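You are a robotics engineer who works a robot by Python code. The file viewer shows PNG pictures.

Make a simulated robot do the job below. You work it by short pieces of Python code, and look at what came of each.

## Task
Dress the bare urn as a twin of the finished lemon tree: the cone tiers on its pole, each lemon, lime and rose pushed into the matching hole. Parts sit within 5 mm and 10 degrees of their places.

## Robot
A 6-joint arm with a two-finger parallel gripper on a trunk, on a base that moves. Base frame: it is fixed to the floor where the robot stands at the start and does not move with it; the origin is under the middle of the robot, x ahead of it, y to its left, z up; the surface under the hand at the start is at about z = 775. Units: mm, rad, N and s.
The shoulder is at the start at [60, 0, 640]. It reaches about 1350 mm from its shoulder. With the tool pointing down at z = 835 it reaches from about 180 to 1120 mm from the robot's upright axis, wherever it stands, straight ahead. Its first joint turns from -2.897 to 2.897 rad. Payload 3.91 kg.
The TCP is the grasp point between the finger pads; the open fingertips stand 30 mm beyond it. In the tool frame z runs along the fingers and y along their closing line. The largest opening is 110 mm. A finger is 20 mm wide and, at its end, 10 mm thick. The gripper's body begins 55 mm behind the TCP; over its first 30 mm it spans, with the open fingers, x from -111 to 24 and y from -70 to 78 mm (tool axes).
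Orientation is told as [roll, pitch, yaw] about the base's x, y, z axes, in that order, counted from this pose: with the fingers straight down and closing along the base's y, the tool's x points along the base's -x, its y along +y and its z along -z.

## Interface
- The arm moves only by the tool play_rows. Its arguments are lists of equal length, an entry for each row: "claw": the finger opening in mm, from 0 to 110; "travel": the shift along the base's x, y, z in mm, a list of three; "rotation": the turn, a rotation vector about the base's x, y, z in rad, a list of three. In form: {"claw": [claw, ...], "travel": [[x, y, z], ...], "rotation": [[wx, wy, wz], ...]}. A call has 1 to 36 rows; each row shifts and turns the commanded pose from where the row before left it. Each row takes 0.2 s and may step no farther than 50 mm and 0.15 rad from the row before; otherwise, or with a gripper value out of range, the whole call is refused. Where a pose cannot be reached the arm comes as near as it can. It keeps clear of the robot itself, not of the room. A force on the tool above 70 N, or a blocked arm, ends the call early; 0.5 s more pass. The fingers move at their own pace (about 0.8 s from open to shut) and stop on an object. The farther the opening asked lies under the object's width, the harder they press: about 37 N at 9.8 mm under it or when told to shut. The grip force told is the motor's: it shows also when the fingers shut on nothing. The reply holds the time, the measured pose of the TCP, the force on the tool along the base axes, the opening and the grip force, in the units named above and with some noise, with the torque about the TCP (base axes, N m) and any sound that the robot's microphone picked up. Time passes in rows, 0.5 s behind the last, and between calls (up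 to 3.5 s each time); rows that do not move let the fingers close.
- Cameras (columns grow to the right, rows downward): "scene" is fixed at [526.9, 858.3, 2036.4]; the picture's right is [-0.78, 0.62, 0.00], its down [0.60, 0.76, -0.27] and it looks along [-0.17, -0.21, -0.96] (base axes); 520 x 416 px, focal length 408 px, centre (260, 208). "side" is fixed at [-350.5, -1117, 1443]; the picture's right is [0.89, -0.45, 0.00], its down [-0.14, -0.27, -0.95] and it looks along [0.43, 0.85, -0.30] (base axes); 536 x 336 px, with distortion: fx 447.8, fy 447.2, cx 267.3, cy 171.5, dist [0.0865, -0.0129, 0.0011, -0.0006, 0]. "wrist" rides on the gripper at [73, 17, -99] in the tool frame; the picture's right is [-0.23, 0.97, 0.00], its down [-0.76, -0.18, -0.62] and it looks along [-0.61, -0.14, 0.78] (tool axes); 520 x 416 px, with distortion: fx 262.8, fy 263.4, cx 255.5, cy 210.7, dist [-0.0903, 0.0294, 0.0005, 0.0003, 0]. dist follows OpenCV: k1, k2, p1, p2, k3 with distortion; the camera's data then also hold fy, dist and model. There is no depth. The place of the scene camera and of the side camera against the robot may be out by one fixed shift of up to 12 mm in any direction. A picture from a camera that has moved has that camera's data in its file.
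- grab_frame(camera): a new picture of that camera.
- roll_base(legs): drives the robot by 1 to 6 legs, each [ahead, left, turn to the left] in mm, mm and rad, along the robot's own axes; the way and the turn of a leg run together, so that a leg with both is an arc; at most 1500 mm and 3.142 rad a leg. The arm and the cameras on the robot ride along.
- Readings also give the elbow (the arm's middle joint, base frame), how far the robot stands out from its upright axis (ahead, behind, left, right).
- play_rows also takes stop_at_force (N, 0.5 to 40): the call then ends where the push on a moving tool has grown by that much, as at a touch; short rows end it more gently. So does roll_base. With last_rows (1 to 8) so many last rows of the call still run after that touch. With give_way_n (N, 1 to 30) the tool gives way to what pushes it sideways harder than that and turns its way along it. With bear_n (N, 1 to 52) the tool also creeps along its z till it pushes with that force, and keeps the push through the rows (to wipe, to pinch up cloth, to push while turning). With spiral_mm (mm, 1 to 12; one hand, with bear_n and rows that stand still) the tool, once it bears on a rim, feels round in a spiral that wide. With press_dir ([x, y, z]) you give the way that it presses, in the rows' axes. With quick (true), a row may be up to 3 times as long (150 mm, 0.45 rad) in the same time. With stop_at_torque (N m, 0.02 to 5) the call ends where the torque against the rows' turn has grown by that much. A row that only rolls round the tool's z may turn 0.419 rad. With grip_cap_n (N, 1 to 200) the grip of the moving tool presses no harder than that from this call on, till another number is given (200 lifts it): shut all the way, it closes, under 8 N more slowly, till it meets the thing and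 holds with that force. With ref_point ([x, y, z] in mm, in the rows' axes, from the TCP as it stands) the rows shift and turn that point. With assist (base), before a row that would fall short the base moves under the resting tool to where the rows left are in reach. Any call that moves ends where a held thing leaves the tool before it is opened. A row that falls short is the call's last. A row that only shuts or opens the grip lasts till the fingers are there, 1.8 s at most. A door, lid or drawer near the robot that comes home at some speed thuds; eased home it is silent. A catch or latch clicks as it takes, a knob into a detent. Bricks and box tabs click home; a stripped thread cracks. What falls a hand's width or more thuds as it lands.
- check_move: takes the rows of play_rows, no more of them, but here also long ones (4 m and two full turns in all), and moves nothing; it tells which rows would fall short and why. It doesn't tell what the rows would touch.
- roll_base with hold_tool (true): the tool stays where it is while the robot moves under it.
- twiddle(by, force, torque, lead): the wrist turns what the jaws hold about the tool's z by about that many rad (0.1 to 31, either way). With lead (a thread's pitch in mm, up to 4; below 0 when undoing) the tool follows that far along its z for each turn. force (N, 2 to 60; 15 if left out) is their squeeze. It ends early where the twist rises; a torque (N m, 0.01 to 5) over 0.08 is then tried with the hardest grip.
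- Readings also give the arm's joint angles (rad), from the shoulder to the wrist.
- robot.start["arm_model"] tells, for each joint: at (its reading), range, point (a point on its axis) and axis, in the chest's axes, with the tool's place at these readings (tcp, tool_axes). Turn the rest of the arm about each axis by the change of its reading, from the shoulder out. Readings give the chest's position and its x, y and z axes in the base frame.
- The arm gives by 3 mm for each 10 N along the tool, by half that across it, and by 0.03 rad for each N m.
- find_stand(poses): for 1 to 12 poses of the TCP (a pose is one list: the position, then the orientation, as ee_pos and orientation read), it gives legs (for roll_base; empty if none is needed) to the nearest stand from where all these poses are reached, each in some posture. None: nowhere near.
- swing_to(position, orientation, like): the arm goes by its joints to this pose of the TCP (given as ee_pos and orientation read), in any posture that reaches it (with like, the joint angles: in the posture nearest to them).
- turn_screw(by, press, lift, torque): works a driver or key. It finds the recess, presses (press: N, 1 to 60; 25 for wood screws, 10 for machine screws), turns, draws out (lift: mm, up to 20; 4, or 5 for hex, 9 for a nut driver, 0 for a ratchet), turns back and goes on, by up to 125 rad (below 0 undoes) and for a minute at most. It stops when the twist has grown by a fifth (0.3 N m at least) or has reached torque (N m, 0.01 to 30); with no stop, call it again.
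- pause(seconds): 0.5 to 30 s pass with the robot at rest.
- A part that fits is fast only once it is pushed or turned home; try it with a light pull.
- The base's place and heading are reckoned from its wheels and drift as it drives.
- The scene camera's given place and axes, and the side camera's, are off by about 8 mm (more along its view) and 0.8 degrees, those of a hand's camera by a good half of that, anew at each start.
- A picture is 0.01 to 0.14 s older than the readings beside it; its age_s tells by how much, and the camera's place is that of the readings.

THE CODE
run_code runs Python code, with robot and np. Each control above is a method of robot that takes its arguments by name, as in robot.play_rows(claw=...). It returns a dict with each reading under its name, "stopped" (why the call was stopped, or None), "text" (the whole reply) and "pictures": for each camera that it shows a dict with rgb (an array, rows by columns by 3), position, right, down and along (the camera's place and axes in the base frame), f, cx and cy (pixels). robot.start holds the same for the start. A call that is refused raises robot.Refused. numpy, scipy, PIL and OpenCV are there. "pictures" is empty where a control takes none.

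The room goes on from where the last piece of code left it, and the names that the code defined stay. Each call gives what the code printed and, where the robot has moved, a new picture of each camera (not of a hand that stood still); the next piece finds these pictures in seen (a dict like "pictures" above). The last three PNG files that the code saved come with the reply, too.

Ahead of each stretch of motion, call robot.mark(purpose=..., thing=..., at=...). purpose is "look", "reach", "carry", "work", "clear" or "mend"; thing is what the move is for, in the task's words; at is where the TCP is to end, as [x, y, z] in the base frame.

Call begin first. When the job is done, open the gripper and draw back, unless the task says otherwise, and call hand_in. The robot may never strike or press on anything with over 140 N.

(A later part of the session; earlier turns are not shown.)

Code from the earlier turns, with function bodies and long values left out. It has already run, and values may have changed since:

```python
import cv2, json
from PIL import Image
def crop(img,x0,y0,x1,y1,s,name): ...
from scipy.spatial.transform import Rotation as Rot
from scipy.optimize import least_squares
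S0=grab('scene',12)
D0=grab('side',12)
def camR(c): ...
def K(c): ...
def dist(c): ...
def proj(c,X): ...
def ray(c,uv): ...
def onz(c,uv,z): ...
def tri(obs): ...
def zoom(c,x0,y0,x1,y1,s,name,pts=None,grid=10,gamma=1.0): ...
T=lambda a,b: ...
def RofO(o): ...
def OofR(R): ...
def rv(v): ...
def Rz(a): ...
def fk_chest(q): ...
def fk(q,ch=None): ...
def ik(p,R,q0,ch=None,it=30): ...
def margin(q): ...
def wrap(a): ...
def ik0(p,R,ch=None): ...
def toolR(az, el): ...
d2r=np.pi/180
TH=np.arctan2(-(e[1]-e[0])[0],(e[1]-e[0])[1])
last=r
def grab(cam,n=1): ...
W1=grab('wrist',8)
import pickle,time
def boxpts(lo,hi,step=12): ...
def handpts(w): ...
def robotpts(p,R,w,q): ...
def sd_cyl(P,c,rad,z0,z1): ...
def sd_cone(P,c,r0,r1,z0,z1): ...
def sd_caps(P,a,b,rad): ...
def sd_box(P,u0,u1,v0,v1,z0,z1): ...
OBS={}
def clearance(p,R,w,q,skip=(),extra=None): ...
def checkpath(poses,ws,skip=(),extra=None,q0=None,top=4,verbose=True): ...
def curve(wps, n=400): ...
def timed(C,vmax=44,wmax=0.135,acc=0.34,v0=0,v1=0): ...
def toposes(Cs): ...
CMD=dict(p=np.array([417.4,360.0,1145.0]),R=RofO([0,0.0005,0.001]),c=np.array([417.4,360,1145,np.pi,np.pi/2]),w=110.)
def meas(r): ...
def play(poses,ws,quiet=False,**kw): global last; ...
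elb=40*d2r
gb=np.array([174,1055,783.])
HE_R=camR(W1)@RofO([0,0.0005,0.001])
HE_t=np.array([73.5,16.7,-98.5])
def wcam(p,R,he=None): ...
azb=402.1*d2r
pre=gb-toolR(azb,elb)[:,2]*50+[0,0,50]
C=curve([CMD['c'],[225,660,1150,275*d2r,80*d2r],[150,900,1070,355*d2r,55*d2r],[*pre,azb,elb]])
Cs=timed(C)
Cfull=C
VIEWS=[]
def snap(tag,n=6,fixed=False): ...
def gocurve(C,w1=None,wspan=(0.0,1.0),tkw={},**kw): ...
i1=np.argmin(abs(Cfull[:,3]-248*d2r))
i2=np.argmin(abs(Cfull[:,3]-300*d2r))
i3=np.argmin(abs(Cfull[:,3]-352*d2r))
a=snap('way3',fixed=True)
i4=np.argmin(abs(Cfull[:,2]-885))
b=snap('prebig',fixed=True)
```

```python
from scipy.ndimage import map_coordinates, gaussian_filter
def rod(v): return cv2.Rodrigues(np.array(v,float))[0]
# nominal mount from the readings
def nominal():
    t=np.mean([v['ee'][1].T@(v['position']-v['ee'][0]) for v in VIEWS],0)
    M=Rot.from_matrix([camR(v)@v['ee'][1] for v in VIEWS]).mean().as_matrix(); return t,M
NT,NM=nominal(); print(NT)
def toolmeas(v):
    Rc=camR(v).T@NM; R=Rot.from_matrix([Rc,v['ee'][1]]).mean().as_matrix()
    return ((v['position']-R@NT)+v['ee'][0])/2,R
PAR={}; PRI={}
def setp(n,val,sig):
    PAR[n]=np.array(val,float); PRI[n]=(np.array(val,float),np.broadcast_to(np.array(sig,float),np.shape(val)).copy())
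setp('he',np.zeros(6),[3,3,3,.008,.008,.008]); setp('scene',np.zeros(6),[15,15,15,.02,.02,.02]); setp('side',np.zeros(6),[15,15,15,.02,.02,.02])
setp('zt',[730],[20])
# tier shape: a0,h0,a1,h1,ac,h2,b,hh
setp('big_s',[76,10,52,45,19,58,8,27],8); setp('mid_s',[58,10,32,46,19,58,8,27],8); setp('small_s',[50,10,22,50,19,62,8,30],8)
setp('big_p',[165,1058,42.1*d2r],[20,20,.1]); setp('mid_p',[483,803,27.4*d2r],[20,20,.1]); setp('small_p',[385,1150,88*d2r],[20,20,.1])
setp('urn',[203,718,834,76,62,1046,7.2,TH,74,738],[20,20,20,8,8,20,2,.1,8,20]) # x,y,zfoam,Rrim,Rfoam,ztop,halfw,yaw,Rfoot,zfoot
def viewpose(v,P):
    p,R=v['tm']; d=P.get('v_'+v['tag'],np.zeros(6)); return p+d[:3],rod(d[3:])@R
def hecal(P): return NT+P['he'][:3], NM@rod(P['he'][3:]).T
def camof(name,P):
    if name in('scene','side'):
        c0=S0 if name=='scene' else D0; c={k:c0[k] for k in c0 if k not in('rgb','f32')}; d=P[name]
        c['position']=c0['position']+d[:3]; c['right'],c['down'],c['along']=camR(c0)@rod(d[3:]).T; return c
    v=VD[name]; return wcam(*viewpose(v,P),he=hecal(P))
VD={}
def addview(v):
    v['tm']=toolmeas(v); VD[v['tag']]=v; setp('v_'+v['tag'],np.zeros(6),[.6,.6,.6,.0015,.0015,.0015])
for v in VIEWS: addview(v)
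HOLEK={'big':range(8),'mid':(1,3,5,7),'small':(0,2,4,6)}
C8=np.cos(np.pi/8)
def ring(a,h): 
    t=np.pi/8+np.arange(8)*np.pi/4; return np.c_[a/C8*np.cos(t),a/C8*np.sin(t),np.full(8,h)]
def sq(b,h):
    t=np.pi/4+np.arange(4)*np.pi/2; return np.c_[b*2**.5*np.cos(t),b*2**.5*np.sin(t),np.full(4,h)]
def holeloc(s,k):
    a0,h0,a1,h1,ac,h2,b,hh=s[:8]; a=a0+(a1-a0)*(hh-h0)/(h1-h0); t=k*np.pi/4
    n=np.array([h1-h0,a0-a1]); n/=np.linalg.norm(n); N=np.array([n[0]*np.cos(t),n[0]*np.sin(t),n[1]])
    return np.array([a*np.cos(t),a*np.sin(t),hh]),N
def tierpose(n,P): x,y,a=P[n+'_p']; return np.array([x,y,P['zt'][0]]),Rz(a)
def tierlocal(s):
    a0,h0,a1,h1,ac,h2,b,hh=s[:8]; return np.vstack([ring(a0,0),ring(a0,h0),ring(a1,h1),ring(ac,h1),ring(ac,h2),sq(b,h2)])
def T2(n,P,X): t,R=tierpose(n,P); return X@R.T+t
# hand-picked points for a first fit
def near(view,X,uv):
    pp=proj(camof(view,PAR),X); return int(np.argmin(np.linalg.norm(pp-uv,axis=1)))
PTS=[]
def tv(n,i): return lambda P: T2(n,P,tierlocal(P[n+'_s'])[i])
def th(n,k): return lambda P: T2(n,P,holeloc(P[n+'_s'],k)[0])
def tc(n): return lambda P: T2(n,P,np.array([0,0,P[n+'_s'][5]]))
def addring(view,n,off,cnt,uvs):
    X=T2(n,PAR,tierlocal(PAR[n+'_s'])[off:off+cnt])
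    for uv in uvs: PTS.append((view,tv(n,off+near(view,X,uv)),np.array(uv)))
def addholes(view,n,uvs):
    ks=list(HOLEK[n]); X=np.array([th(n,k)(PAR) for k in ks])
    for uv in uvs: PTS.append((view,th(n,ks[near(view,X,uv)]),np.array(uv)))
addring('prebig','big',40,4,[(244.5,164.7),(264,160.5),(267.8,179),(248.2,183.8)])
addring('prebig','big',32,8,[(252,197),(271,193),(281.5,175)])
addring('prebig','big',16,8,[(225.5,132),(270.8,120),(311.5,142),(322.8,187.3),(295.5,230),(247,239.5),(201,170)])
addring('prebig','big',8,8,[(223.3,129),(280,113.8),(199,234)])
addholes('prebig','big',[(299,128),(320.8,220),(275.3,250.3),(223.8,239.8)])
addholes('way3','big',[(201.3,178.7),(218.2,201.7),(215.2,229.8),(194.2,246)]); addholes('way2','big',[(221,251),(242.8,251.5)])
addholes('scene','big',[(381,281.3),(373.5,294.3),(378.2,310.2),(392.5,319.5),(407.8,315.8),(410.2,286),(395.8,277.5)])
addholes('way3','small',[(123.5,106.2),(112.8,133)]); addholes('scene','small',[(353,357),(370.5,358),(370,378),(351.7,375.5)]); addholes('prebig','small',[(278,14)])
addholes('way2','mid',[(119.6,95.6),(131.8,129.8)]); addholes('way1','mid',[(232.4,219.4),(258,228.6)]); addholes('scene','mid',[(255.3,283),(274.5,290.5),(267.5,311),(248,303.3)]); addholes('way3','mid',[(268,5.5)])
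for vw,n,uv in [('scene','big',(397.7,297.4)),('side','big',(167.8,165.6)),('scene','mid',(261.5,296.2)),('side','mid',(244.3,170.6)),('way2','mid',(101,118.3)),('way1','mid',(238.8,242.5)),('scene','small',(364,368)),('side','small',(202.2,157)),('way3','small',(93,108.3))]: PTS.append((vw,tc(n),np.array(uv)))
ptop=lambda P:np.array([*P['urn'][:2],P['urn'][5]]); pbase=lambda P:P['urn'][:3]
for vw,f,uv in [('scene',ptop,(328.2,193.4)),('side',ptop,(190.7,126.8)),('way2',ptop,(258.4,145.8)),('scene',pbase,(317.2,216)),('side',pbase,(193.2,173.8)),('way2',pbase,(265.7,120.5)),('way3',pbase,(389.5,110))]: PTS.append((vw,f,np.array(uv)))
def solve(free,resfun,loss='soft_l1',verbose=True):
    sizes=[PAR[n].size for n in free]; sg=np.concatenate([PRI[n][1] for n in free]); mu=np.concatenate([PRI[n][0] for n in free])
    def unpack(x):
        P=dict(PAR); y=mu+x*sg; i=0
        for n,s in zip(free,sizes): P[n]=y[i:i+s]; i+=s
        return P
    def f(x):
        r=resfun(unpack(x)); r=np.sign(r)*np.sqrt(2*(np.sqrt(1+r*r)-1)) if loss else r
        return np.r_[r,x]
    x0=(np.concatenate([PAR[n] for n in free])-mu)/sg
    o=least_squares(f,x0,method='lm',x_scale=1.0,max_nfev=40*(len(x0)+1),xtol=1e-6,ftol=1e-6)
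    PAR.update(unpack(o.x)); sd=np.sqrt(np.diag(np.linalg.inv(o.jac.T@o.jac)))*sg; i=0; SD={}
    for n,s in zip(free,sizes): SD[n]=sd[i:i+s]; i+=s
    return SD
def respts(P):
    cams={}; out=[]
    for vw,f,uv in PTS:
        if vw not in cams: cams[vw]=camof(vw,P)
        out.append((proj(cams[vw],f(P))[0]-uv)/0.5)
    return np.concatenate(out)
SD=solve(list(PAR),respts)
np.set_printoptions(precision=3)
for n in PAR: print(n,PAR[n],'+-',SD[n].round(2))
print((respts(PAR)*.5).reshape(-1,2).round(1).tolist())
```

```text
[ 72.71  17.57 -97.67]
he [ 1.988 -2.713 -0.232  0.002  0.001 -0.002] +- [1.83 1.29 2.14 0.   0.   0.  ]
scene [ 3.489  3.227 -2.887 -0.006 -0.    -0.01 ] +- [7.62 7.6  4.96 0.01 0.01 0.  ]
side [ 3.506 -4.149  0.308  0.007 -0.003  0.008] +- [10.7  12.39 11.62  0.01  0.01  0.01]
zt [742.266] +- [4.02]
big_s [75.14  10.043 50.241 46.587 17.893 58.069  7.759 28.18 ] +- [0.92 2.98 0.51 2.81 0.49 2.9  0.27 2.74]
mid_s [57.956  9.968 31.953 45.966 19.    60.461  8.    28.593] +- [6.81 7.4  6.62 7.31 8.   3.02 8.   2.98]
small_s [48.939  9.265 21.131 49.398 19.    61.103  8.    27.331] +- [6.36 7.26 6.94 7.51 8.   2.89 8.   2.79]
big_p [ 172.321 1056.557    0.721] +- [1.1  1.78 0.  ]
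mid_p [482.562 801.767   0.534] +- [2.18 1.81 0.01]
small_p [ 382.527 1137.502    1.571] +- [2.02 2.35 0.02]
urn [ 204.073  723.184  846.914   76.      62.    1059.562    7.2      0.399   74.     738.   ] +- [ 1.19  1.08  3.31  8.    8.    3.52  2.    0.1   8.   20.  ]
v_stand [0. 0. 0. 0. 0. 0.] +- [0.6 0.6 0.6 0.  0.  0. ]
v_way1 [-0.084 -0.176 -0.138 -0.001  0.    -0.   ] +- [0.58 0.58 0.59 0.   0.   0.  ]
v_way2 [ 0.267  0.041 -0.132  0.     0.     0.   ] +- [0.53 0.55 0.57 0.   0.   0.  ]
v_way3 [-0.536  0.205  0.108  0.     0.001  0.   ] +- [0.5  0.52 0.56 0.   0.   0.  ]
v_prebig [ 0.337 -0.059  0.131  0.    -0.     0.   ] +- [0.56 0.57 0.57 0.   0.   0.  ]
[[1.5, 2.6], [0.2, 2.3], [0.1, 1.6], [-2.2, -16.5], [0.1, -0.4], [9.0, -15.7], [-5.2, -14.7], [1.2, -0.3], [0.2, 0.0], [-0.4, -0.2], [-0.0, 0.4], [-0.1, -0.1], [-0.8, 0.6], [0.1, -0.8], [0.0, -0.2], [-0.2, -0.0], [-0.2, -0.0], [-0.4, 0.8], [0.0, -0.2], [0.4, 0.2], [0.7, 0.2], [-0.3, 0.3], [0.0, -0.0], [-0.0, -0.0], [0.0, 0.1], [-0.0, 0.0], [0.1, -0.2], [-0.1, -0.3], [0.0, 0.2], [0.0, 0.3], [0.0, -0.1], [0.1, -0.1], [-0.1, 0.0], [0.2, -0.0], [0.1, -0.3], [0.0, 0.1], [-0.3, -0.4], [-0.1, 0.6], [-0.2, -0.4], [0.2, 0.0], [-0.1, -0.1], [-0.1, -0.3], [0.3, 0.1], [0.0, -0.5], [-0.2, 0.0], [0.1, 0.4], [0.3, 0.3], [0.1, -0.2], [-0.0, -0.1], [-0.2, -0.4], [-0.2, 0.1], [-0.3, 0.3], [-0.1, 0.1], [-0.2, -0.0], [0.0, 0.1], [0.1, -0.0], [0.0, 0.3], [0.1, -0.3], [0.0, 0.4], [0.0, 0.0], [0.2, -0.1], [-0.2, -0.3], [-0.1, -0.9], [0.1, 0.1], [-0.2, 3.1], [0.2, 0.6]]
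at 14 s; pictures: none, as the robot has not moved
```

```python
PTS=[p for p,rr in zip(PTS,(respts(PAR)*.5).reshape(-1,2)) if np.abs(rr).max()<1.2]
setp('ring',[4.7,0.3],[1,0.7])
# edge lists
def edgelist():
    E=[]
    for r in range(5):
        if r==3: continue
        for i in range(8): E.append((r*8+i,r*8+(i+1)%8,6 if r<3 else 3,r))
    for i in range(4): E.append((40+i,40+(i+1)%4,3,5))
    for i in range(8): E.append((8+i,16+i,4,6)); E.append((i,8+i,1,7)); E.append((24+i,32+i,1,8))
    A=[];B=[];t=[];k=[]
    for a,b,n,kind in E:
        for x in (np.arange(n)+1)/(n+1): A.append(a);B.append(b);t.append(x);k.append(kind)
    return map(np.array,(A,B,t,k))
EA,EB,ET,EK=edgelist()
_a=np.arange(10)*np.pi/5
def tiersamples(n,P):
    s=P[n+'_s']; L=tierlocal(s); X=[L[EA]*(1-ET[:,None])+L[EB]*ET[:,None]]; D=[L[EB]-L[EA]]; kind=[EK]
    for k in HOLEK[n]:
        c,N=holeloc(s,k); e1=np.array([-np.sin(k*np.pi/4),np.cos(k*np.pi/4),0]); e2=np.cross(N,e1)
        X.append(c+N*P['ring'][1]+P['ring'][0]*(np.outer(np.cos(_a),e1)+np.outer(np.sin(_a),e2))); D.append(np.outer(-np.sin(_a),e1)+np.outer(np.cos(_a),e2)); kind.append(np.full(10,10+k))
    t,R=tierpose(n,P); return np.vstack(X)@R.T+t,np.vstack(D)@R.T,np.concatenate(kind)
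_b=np.arange(36)*np.pi/18
def urnsamples(n,P):
    x,y,zf,Rr,Rf,zt,hw,yaw,Rft,zft=P['urn']; cs=np.c_[np.cos(_b),np.sin(_b),0*_b]; tn=np.c_[-np.sin(_b),np.cos(_b),0*_b]
    X=[cs*Rr+[0,0,zf+P['urn2'][0]],cs*Rf+[0,0,zf],cs*Rft+[0,0,zft]];D=[tn,tn,tn];kind=[np.full(36,20),np.full(36,21),np.full(36,22)]
    q=sq(hw,zt)@Rz(yaw).T
    for i in range(4):
        tt=np.array([.3,.5,.7])[:,None]; X.append(q[i]*(1-tt)+q[(i+1)%4]*tt); D.append(np.tile(q[(i+1)%4]-q[i],(3,1))); kind.append(np.full(3,23))
        zz=np.linspace(zf+15,zt-5,12); X.append(np.c_[np.full(12,q[i,0]),np.full(12,q[i,1]),zz]); D.append(np.tile([0,0,1.],(12,1))); kind.append(np.full(12,24))
    X=np.vstack(X); X[:,:2]+=[x,y]; return X,np.vstack(D),np.concatenate(kind)
setp('urn2',[0],[2])
SAMP={'big':tiersamples,'mid':tiersamples,'small':tiersamples,'urn':urnsamples}
from scipy.spatial import ConvexHull
def hull(X): return np.unique(ConvexHull(X).equations.round(7),axis=0)
def blocked(eq,o,X,eps=0.6):
    d=X-o; L=np.linalg.norm(d,axis=1); d=d/L[:,None]
    den=d@eq[:,:3].T; num=-(eq[:,:3]@o+eq[:,3]+0.05)
    with np.errstate(divide='ignore',invalid='ignore'): t=num/den
    t0=np.max(np.where(den<0,t,0),1); t1=np.min(np.where(den>0,t,1e9),1)
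    return (t0<t1)&(t0<L-eps)
def solids(P):
    S=[]
    for n in('big','mid','small'):
        L=T2(n,P,tierlocal(P[n+'_s'])); S+=[hull(L[:24]),hull(L[24:40])]
    x,y,zf,Rr,Rf,zt,hw,yaw,Rft,zft=P['urn']; cs=np.c_[np.cos(_b),np.sin(_b),0*_b]
    S.append(hull(np.vstack([sq(hw,zt),sq(hw,zf)])@Rz(yaw).T+[x,y,0]))
    S.append(hull(np.vstack([cs*Rr+[x,y,zf-3],cs*(Rr-8)+[x,y,zf-45],cs*30+[x,y,zf-80]])))
    return S
EXTRA_SOLIDS=[]
def handmask(w,m=3):
    M=np.zeros((416,520),np.uint8); c=wcam(np.zeros(3),np.eye(3),he=hecal(PAR))
    for s in(1,-1):
        for lo,hi in(([-11,w/2-1,4],[11,w/2+12,31]),([-11,w/2-1,-50],[11,w/2+18,8]),([-14,w/2-3,-55],[14,w/2+22,-38])):
            cv2.fillConvexPoly(M,cv2.convexHull(proj(c,boxpts(lo,hi)*[1,s,1]).round().astype(np.int32)),1)
    cv2.fillPoly(M,[np.array([(0,400),(33,355),(68,290),(250,262),(470,231),(519,285),(519,415),(0,415)],np.int32)],1)
    return cv2.dilate(M,np.ones((2*m+1,2*m+1),np.uint8))
FIXIMG={'scene':VIEWS[1]['scene'],'side':VIEWS[0]['side']}
def imgof(vw): return (FIXIMG[vw] if vw in FIXIMG else VD[vw])['f32']
MEAS={}
def findedges(vw,objs,rad=3,mask=None,minc=3.0):
    c=camof(vw,PAR); img=imgof(vw); H,W=img.shape[:2]; S=solids(PAR)+EXTRA_SOLIDS; o=c['position']
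    M=handmask(VD[vw]['open']) if vw in VD else np.zeros((H,W),np.uint8)
    if vw in VD and 'mask' in VD[vw]: M=M|VD[vw]['mask']
    if mask is not None: M=M|mask
    MEAS[vw]={}
    for n in objs:
        X,D,kind=SAMP[n](n,PAR); D=D/np.linalg.norm(D,axis=1,keepdims=True)
        Xc=(X-o)@camR(c).T; ok=(Xc[:,2]>20)&(np.hypot(Xc[:,0],Xc[:,1])<1.5*Xc[:,2])
        uv=proj(c,X); t=proj(c,X+D*.5)-uv; tl=np.linalg.norm(t,axis=1); t/=tl[:,None]+1e-12; nn=np.c_[-t[:,1],t[:,0]]
        ok&=(uv[:,0]>5)&(uv[:,0]<W-6)&(uv[:,1]>5)&(uv[:,1]<H-6)
        for eq in S: ok&=~blocked(eq,o,X)
        ok[ok]&=M[uv[ok,1].round().astype(int),uv[ok,0].round().astype(int)]==0
        if n!='urn':
            tt,R=tierpose(n,PAR)
            for k in HOLEK[n]:
                cc,N=holeloc(PAR[n+'_s'],k); d=o-(R@cc+tt)
                if (R@N)@d/np.linalg.norm(d)<0.35 or c['f']*4.7/np.linalg.norm(d)<2.5: ok&=kind!=10+k
        # silhouette test
        def covered(uvs):
            far=o+ray(c,uvs)*3000; b=np.zeros(len(uvs),bool)
            for eq in S: b|=blocked(eq,o,far)
            return b
        I=np.where(ok)[0]
        if not len(I): continue
        sil=covered(uv[I]+nn[I]*.7)^covered(uv[I]-nn[I]*.7)
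        res=[]
        for i,sl in zip(I,sil):
            dd=uv[I]-uv[i]; oth=(np.abs(dd@t[i])<max(3,4000/np.linalg.norm(X[i]-o)))&(np.abs(t[I]@t[i])>.85)&((kind[I]!=kind[i])|(np.abs(dd@nn[i])>1.5))&((kind[I]<10)|(kind[I]>=20))
            gap=np.abs(dd[oth]@nn[i]).min() if oth.any() else 99
            chroma=(sl and kind[i]<10) or 10<=kind[i]<20
            if gap<3 and not chroma: continue
            rr=rad if chroma else min(rad,gap/2)
            s=np.arange(-rr-2,rr+2.01,.25); pp=uv[i]+s[:,None,None]*nn[i]+np.array([-1,0,1.])[None,:,None]*t[i]*(0.4 if 10<=kind[i]<20 else 1)
            prof=np.stack([map_coordinates(img[...,ch],[pp[...,1],pp[...,0]],order=1,mode='nearest').mean(1) for ch in range(3)],1)
            if chroma: prof=(prof[:,[0]]-(0.75 if kind[i]>=10 else 0.72)*prof[:,[1]])*2
            g=np.linalg.norm(gaussian_filter(prof,(2,0),order=(1,0),mode='nearest'),axis=1)*4
            m=np.abs(s)<=rr; j=np.argmax(g*m*(1-0.15*np.abs(s)/rr))
            while 0<j<len(s)-1 and max(g[j-1],g[j+1])>g[j]: j+=1 if g[j+1]>g[j] else -1
            if g[j]<minc or abs(s[j])>rr or j in(0,len(s)-1): continue
            off=s[j]+.25*.5*(g[j-1]-g[j+1])/(g[j-1]-2*g[j]+g[j+1]-1e-9)
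            res.append((i,*(uv[i]+off*nn[i]),*nn[i],0.3+1.5/g[j]))
        if res: MEAS[vw][n]=np.array(res)
def resedges(P,views=None,detail=False):
    Xs={}; out=[]; det={}
    for vw in (views or MEAS):
        c=camof(vw,P)
        for n,m in MEAS[vw].items():
            if n not in Xs: Xs[n]=SAMP[n](n,P)[0]
            r=((proj(c,Xs[n][m[:,0].astype(int)])-m[:,1:3])*m[:,3:5]).sum(1); out.append(r/m[:,5]); det[vw,n]=(len(r),round(float(np.median(np.abs(r))),2))
    return det if detail else np.concatenate(out)
def overlay(vw,x0,y0,x1,y1,s,name,gamma=0.7):
    c=camof(vw,PAR); im=zoom(np.clip(imgof(vw),0,255).astype(np.uint8),x0,y0,x1,y1,s,None,grid=20,gamma=gamma)
    for n,m in MEAS.get(vw,{}).items():
        uv=proj(c,SAMP[n](n,PAR)[0][m[:,0].astype(int)])
        for a,b in zip(uv,m[:,1:3]):
            cv2.circle(im,tuple(((b-[x0,y0]+.5)*s-.5).round().astype(int).tolist()),1,(0,0,255),-1); cv2.circle(im,tuple(((a-[x0,y0]+.5)*s-.5).round().astype(int).tolist()),1,(255,0,0),-1)
    if name: Image.fromarray(im).save(name)
    return im
PAR['urn'][9]=748
ALL=['big','mid','small','urn']
t0=time.time()
for rad in (4,3,2):
    for vw in ['way1','way2','way3','prebig','scene','side']: findedges(vw,ALL,rad)
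    SD=solve([n for n in PAR if n!='v_stand'],lambda P:np.r_[resedges(P),respts(P)*0.7])
    print(time.time()-t0,resedges(PAR,detail=True))
for n in SD: print(n,PAR[n],'+-',SD[n].round(2))
overlay('prebig',170,0,370,280,4,'a.png'); overlay('way2',70,50,340,280,4,'b.png'); overlay('way3',60,0,520,270,3,'c.png')
```

```text
22.470124006271362 {('way1', 'big'): (6, 0.15), ('way1', 'mid'): (104, 0.12), ('way1', 'urn'): (73, 0.24), ('way2', 'big'): (35, 0.1), ('way2', 'mid'): (115, 0.1), ('way2', 'small'): (4, 0.1), ('way2', 'urn'): (92, 0.14), ('way3', 'big'): (113, 0.2), ('way3', 'mid'): (27, 0.11), ('way3', 'small'): (111, 0.1), ('way3', 'urn'): (88, 0.37), ('prebig', 'big'): (123, 0.12), ('prebig', 'small'): (47, 0.18), ('scene', 'big'): (161, 0.14), ('scene', 'mid'): (161, 0.13), ('scene', 'small'): (123, 0.18), ('scene', 'urn'): (101, 0.14), ('side', 'big'): (90, 0.47), ('side', 'mid'): (110, 0.2), ('side', 'small'): (48, 0.34), ('side', 'urn'): (45, 0.53)}
40.64709997177124 {('way1', 'big'): (14, 0.29), ('way1', 'mid'): (104, 0.12), ('way1', 'urn'): (83, 0.16), ('way2', 'big'): (41, 0.14), ('way2', 'mid'): (111, 0.1), ('way2', 'small'): (5, 0.13), ('way2', 'urn'): (99, 0.17), ('way3', 'big'): (101, 0.15), ('way3', 'mid'): (37, 0.06), ('way3', 'small'): (123, 0.1), ('way3', 'urn'): (78, 0.22), ('prebig', 'big'): (122, 0.09), ('prebig', 'small'): (56, 0.15), ('scene', 'big'): (157, 0.12), ('scene', 'mid'): (158, 0.12), ('scene', 'small'): (102, 0.12), ('scene', 'urn'): (115, 0.16), ('side', 'big'): (92, 0.41), ('side', 'mid'): (110, 0.19), ('side', 'small'): (46, 0.35), ('side', 'urn'): (52, 0.51)}
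58.17146825790405 {('way1', 'big'): (13, 0.29), ('way1', 'mid'): (110, 0.1), ('way1', 'urn'): (79, 0.17), ('way2', 'big'): (40, 0.12), ('way2', 'mid'): (113, 0.09), ('way2', 'small'): (4, 0.17), ('way2', 'urn'): (96, 0.17), ('way3', 'big'): (100, 0.15), ('way3', 'mid'): (37, 0.06), ('way3', 'small'): (122, 0.1), ('way3', 'urn'): (88, 0.27), ('prebig', 'big'): (121, 0.09), ('prebig', 'small'): (56, 0.15), ('scene', 'big'): (157, 0.11), ('scene', 'mid'): (162, 0.12), ('scene', 'small'): (103, 0.1), ('scene', 'urn'): (114, 0.16), ('side', 'big'): (84, 0.3), ('side', 'mid'): (111, 0.2), ('side', 'small'): (48, 0.27), ('side', 'urn'): (62, 0.36)}
he [ 1.469 -3.834 -1.526 -0.001  0.002 -0.005] +- [1.02 0.82 1.82 0.   0.   0.  ]
scene [ 4.741 10.945 -6.567 -0.012  0.003 -0.008] +- [2.33 2.29 2.52 0.   0.   0.  ]
side [-1.712 -1.8   -6.427  0.012 -0.001  0.005] +- [4.99 4.94 4.44 0.   0.   0.  ]
zt [739.098] +- [2.37]
big_s [74.908 15.079 50.002 51.361 19.128 67.047  8.211 33.321] +- [0.21 0.34 0.15 0.34 0.11 0.43 0.08 0.37]
mid_s [56.731 13.948 31.511 51.06  18.636 66.161  8.22  32.905] +- [0.15 0.29 0.17 0.37 0.16 0.33 0.14 0.57]
small_s [48.777 14.855 21.371 55.11  18.926 66.562  8.252 33.687] +- [0.13 0.21 0.24 0.45 0.15 0.3  0.15 0.27]
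big_p [ 171.344 1055.405    0.715] +- [0.75 1.12 0.  ]
mid_p [480.473 802.229   0.538] +- [1.09 1.22 0.  ]
small_p [ 379.87  1135.866    1.58 ] +- [1.06 1.49 0.  ]
urn [ 203.371  724.216  848.325   77.149   62.082 1058.624    7.909    0.227   75.95   741.064] +- [0.67 0.73 2.27 0.18 0.17 2.18 0.06 0.01 0.24 2.45]
v_way1 [ 0.203  0.099 -0.643 -0.002  0.001  0.001] +- [0.54 0.54 0.46 0.   0.   0.  ]
v_way2 [ 0.041 -0.454  0.226  0.002 -0.     0.   ] +- [0.45 0.45 0.42 0.   0.   0.  ]
v_way3 [-0.453  0.54   0.31   0.001  0.001  0.001] +- [0.39 0.46 0.38 0.   0.   0.  ]
v_prebig [ 0.205 -0.189  0.092  0.    -0.001 -0.002] +- [0.53 0.55 0.54 0.   0.   0.  ]
ring [ 6.394 -0.067] +- [0.08 0.2 ]
urn2 [-0.06] +- [0.41]
at 14 s; pictures: a.png, b.png, c.png
```

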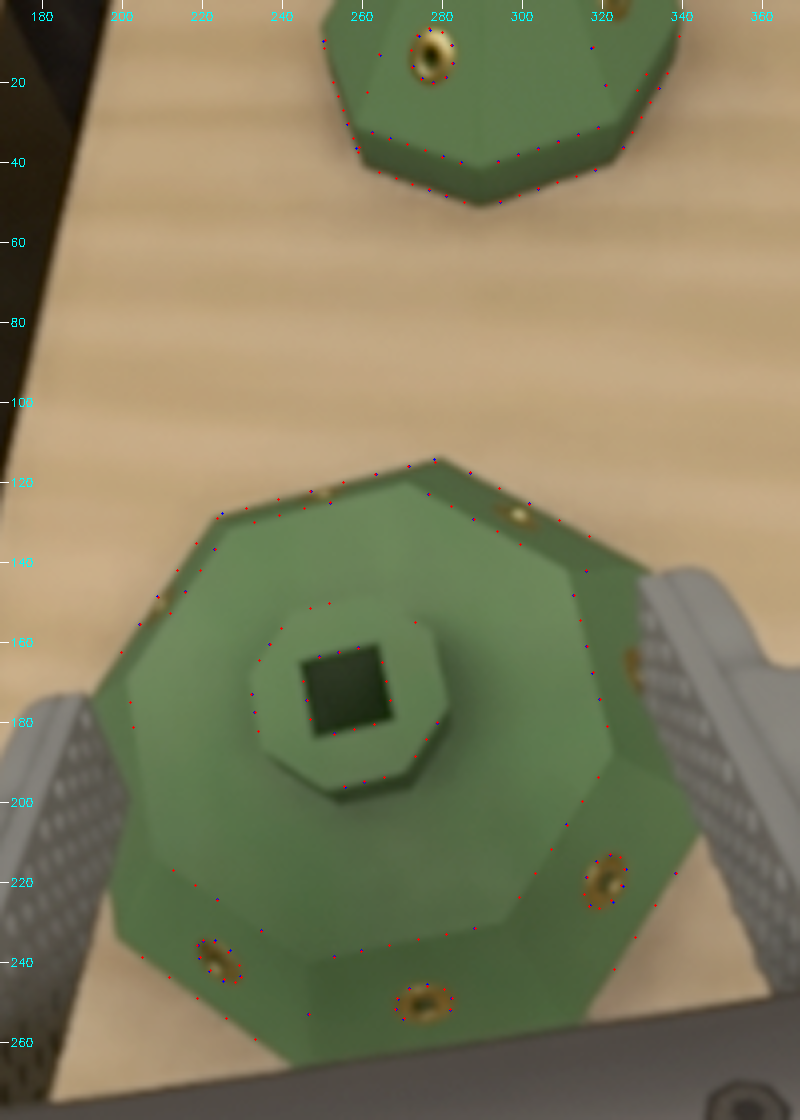

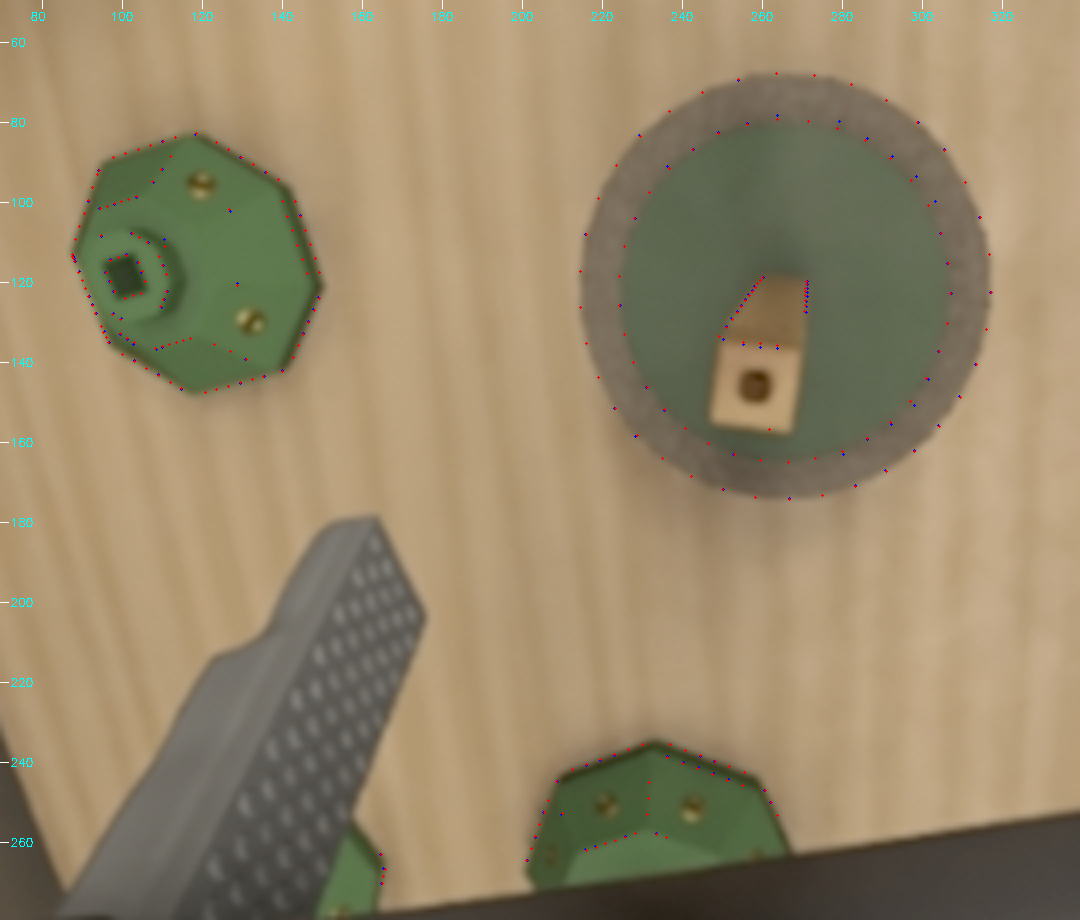

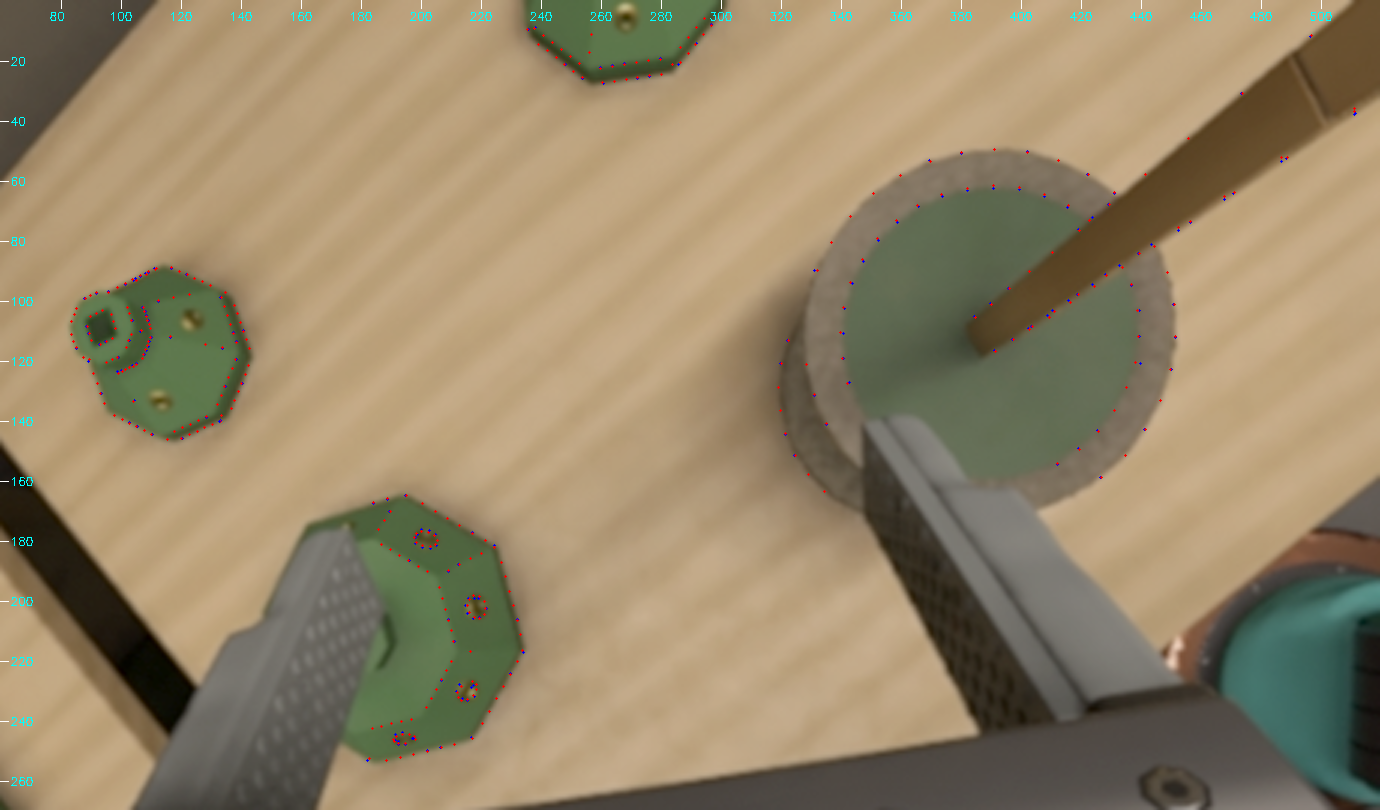

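```python
def drawlines(im,c,segs,x0,y0,s,col=(255,0,0)):
    for a,b in segs:
        uv=(proj(c,np.linspace(a,b,12))-[x0,y0]+.5)*s-.5
        if np.abs(uv).max()<1e4: cv2.polylines(im,[(uv*16).round().astype(np.int32)],False,col,1,cv2.LINE_AA,4)
def fingersegs(w):
    S=[]
    for s in(1,-1):
        P=[np.array(x,float)*[1,s,1] for x in([10,w/2,-40],[10,w/2,30],[-10,w/2,30],[-10,w/2,-40],[10,w/2+10,30],[10,w/2+10,5])]
        S+=[(P[0],P[1]),(P[1],P[2]),(P[2],P[3]),(P[1],P[4]),(P[4],P[5])]
    S.append((np.array([24,-70,-55.]),np.array([24,70,-55.])))
    return S
c0=wcam(np.zeros(3),np.eye(3),he=hecal(PAR)); print(hecal(PAR)[0])
im=zoom(VD['prebig'],100,120,440,300,4,None,grid=20,gamma=.7); drawlines(im,c0,fingersegs(76),100,120,4)
im2=zoom(VD['way3'],100,120,440,300,4,None,grid=20,gamma=.7); drawlines(im2,c0,fingersegs(95),100,120,4)
Image.fromarray(np.vstack([im,im2])).save('a.png')
def polesegs():
    x,y,zf,Rr,Rf,zt,hw,yaw,Rft,zft=PAR['urn']; q=sq(hw,zt)@Rz(yaw).T+[x,y,0]; b=q.copy(); b[:,2]=zf
    return [(q[i],q[i-1]) for i in range(4)]+[(q[i],b[i]) for i in range(4)]
im=zoom(VD['way2'],235,110,290,170,12,None,grid=5,gamma=.8); im2=im.copy(); drawlines(im2,camof('way2',PAR),polesegs(),235,110,12)
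Image.fromarray(np.hstack([im,im2])).save('b.png')
im=zoom(VD['way1'],365,195,425,255,12,None,grid=5,gamma=.8); im2=im.copy(); drawlines(im2,camof('way1',PAR),polesegs(),365,195,12)
Image.fromarray(np.hstack([im,im2])).save('c.png')
```

```text
[ 74.184  13.733 -99.201]
at 14 s; pictures: a.png, b.png, c.png
```

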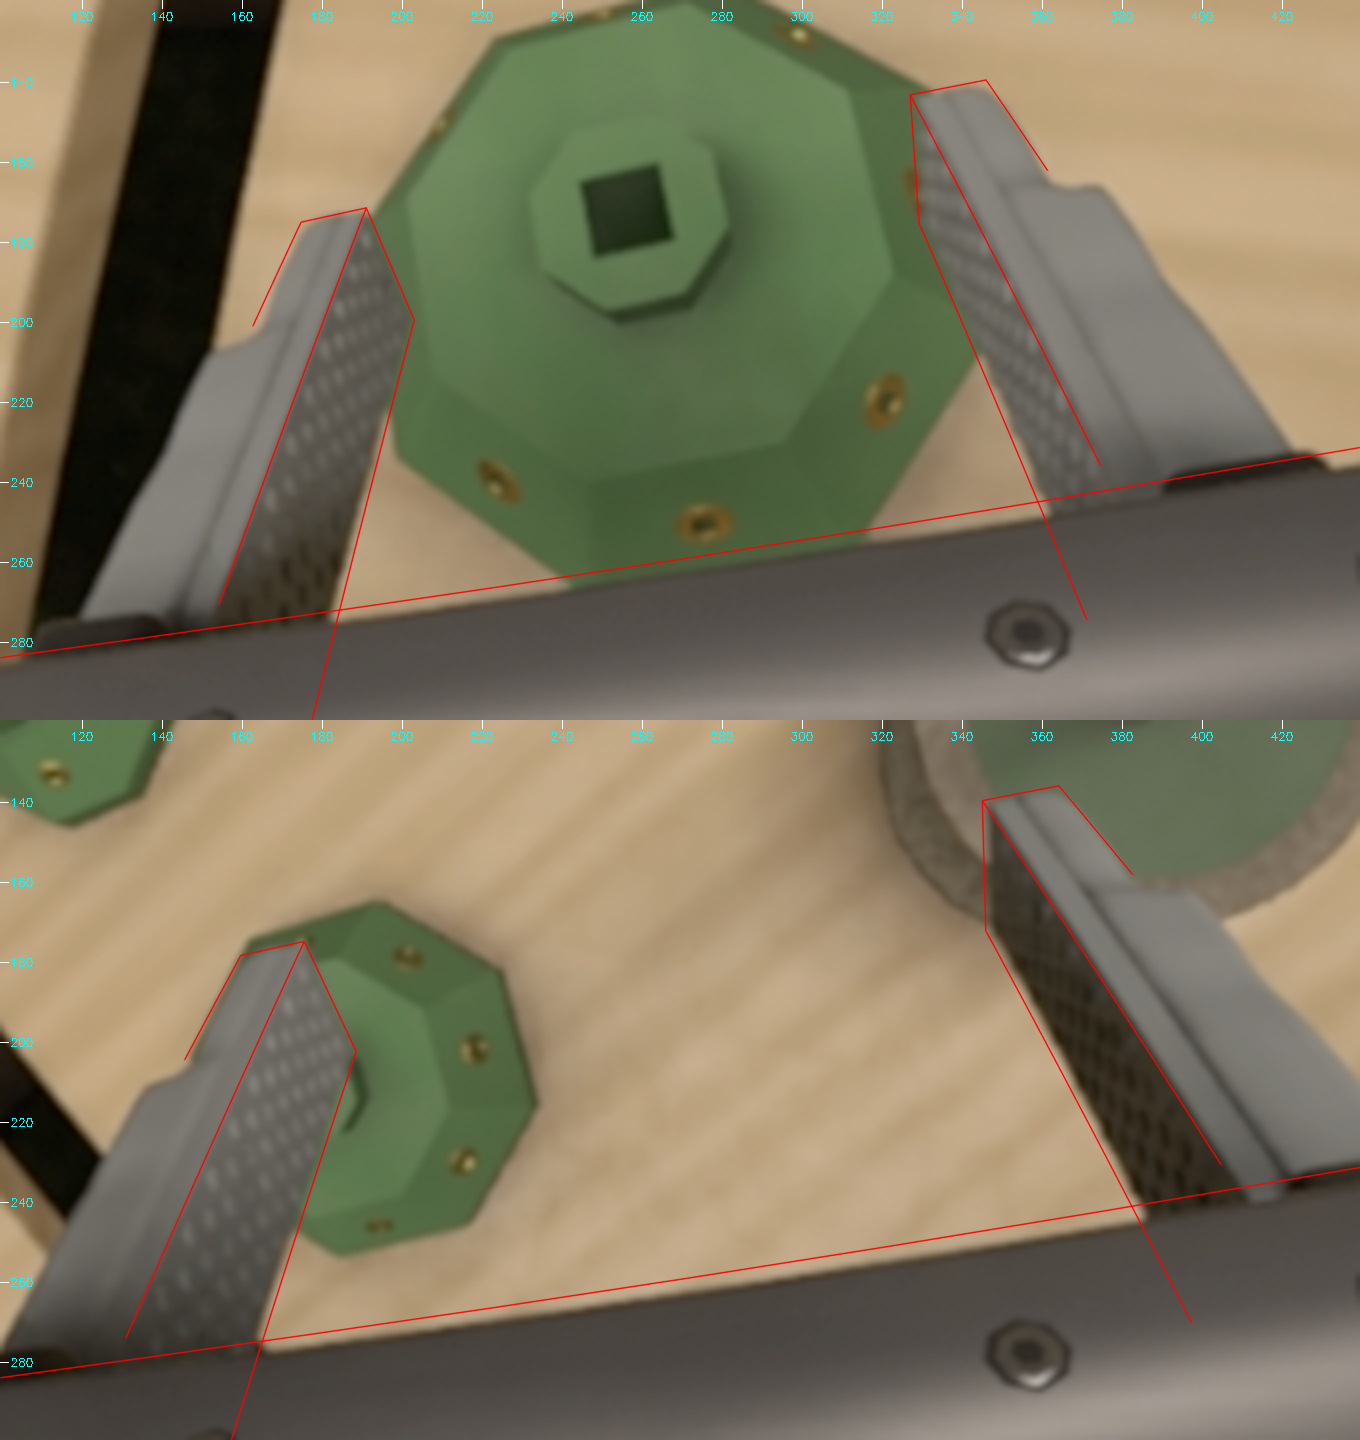

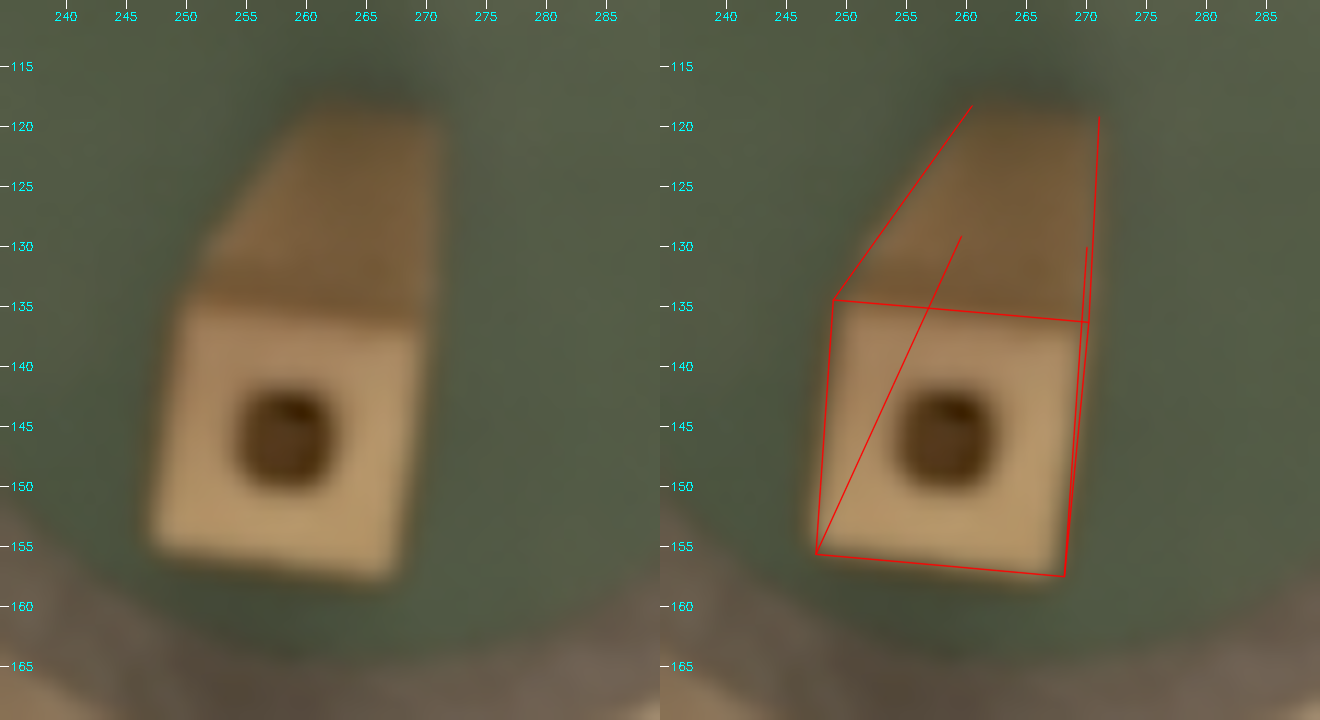

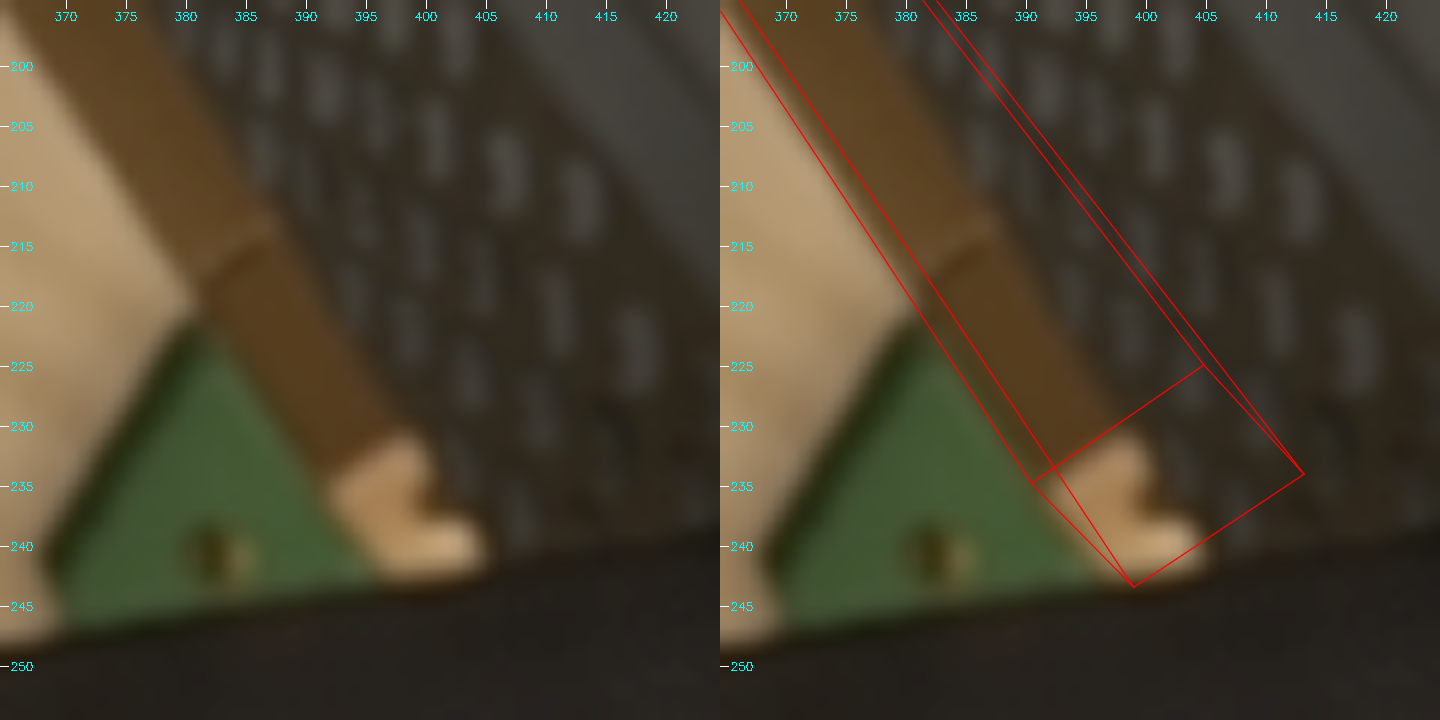

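```python
def upd_obs():
    zt=PAR['zt'][0]; OBS['table']=(sd_box,(262,970,-240,1040,700,zt))
    for n in('big','mid','small'):
        s=PAR[n+'_s']; t,R=tierpose(n,PAR)
        OBS[n]=(sd_cone,(t[:2],s[0]/C8,s[2]/C8,t[2]+s[1],t[2]+s[3])); OBS[n+'_skirt']=(sd_cyl,(t[:2],s[0]/C8,t[2],t[2]+s[1])); OBS[n+'_collar']=(sd_cyl,(t[:2],20,t[2]+s[3],t[2]+s[5]))
    u=PAR['urn']; OBS['urn']=(sd_cyl,(u[:2].copy(),78,zt,u[2])); OBS['pole']=(sd_cyl,(u[:2].copy(),11,u[2],u[5]))
upd_obs()
OBS['rack']=(sd_box,(315,565,-215,252,730,848))
OBS['model_lo']=(sd_cyl,((570,534),140,730,1012)); OBS['model_mid']=(sd_cyl,((570,534),90,1000,1067)); OBS['model_top']=(sd_cyl,((570,534),32,1055,1137))
def collar_grasp(n,az,el,gap=2.3,s=1.5):
    t,_=tierpose(n,PAR); R=toolR(az,el)
    corner=t+[s*np.cos(az),s*np.sin(az),PAR[n+'_s'][3]+gap]
    return corner-30*R[:,2]+10*R[:,0]
azb=PAR['big_p'][2]+2*np.pi; g=collar_grasp('big',azb,elb); print(g)
C=curve([CMD['c'],[*(g+[-1,-1,18]),azb,elb],[*g,azb,elb]])
checkpath(toposes(timed(C,acc=.2)),56,top=6)
gocurve(C,w1=54,wspan=(0,.7),tkw=dict(acc=.15))
v=snap('atbig'); addview(v)
findedges('atbig',ALL,3); SD=solve(['v_atbig'],lambda P:resedges(P,['atbig'])); findedges('atbig',ALL,2); SD=solve(['v_atbig'],lambda P:resedges(P,['atbig'])); print(PAR['v_atbig'],resedges(PAR,['atbig'],True))
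overlay('atbig',100,0,420,300,3,'a.png')
p,R=viewpose(v,PAR); print('collar top centre in tool',R.T@(tc('big')(PAR)-p), 'finger corner above face',(p+R@[-10,0,30])[2]-PAR['zt'][0]-PAR['big_s'][3])
```

```text
[ 159.979 1045.534  819.703]
n 6 joint margin 0.48 min q6 0.47 max dq 0.07 q end [-1.295  0.093  0.     2.086 -1.204  0.468 -1.577]
   [('finger/big', 2.3, 5), ('finger/big_collar', 8.0, 4), ('finger/big_skirt', 38.6, 5), ('box/table', 43.8, 5), ('box/big', 44.2, 5), ('box/big_skirt', 48.3, 5)]
t 16.0 pos [ 159.4 1045.9  818.8] d [-0.579  0.366 -0.903] drot(mrad) [-1.576  0.837 -3.319] F [-0.4, 0.1, 0.1] M [0.05, 0.0, 0.0] open 53.9 0.0 []
[-0.039  0.924 -0.267  0.001 -0.002  0.   ] {('atbig', 'big'): (69, 0.13), ('atbig', 'small'): (22, 0.33)}
collar top centre in tool [-0.207  2.231 19.999] finger corner above face 1.752311238906195
at 16 s; pictures: scene, wrist, side, a.png
```

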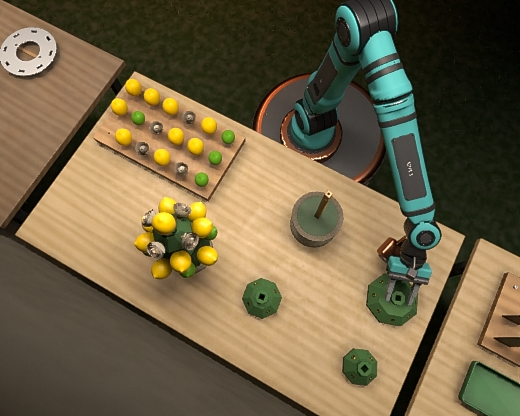

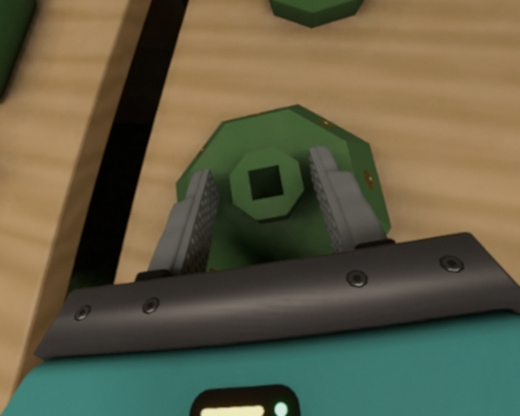

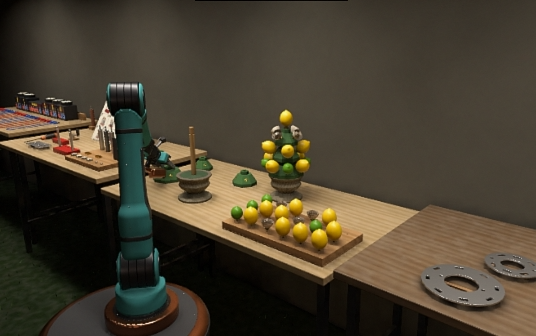

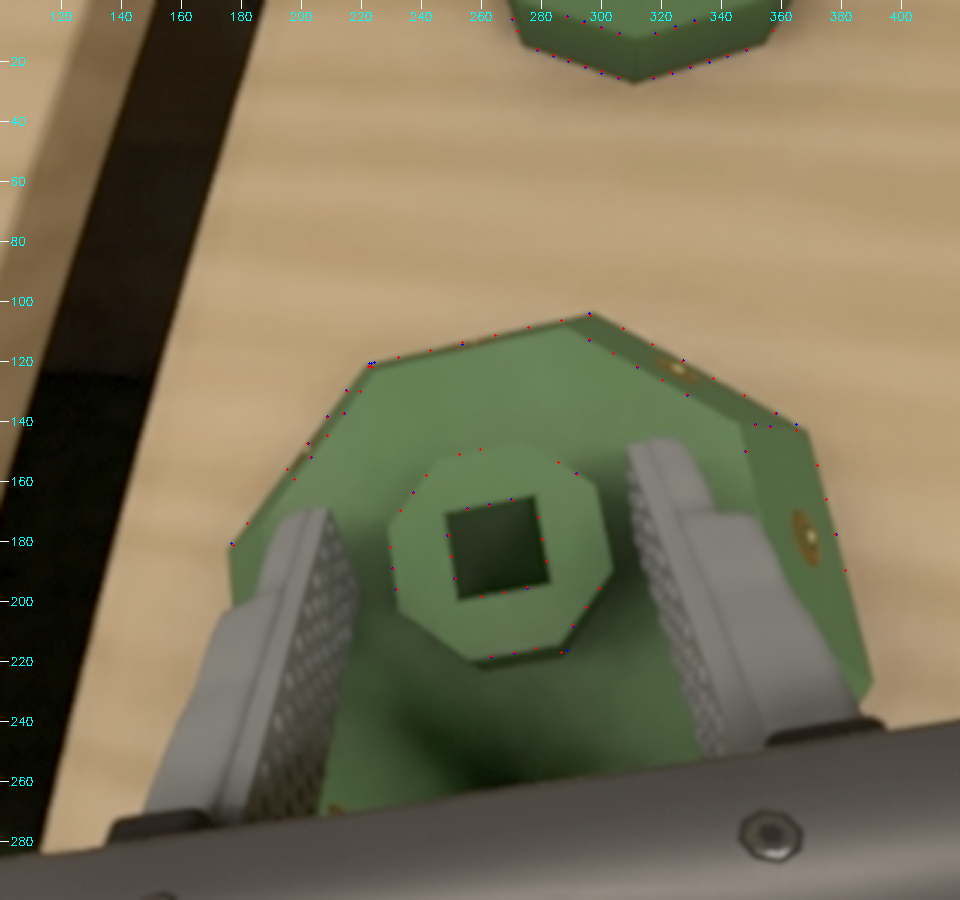

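```python
def hold(w,n=1,d=(0,0,0),**kw):
    d=np.array(d,float); p,R=CMD['p'].copy(),CMD['R'].copy()
    r=play([(p+d*(i+1)/n,R) for i in range(n)],w,**kw); CMD['c'][:3]=CMD['p']; return r
r=hold(26,3,CMD['R'][:,1]*2.0); print(r['text'])
v=snap('gripbig'); addview(v)
```

```text
t 17.8 pos [ 159.9 1044.6  818.6] d [-1.39   0.576 -1.103] drot(mrad) [-1.751  2.009  3.447] F [-1.5, -0.4, -2.3] M [0.1, -0.05, -0.02] open 37.7 36.9 []
t: 17.8
ee_pos: [159.9, 1044.6, 818.6]
orientation: [0.0, 0.87, -2.423]
ft_force: [-1.5, -0.4, -2.3]
moment: [0.1, -0.05, -0.02]
opening: 37.7
finger_force: 36.9
joint angles: [-1.293, 0.086, 0.0, 2.091, -1.196, 0.464, -1.59]
elbow: [-88.0, 481.0, 1228.4]
joints allow a turn about the tool's z of: [4.538, -1.396]
robot x, y, heading: [-177.6, 384.3, 0.003]
stands out: [377.0, 305.0, 697.0, 305.0]
chest position: [-113.8, 389.0, 639.0]
chest axes: [[1.0, 0.0013, -0.0017], [-0.0013, 1.0, -0.0025], [0.0017, 0.0025, 1.0]]
at 18 s; pictures: scene, wrist, side
```

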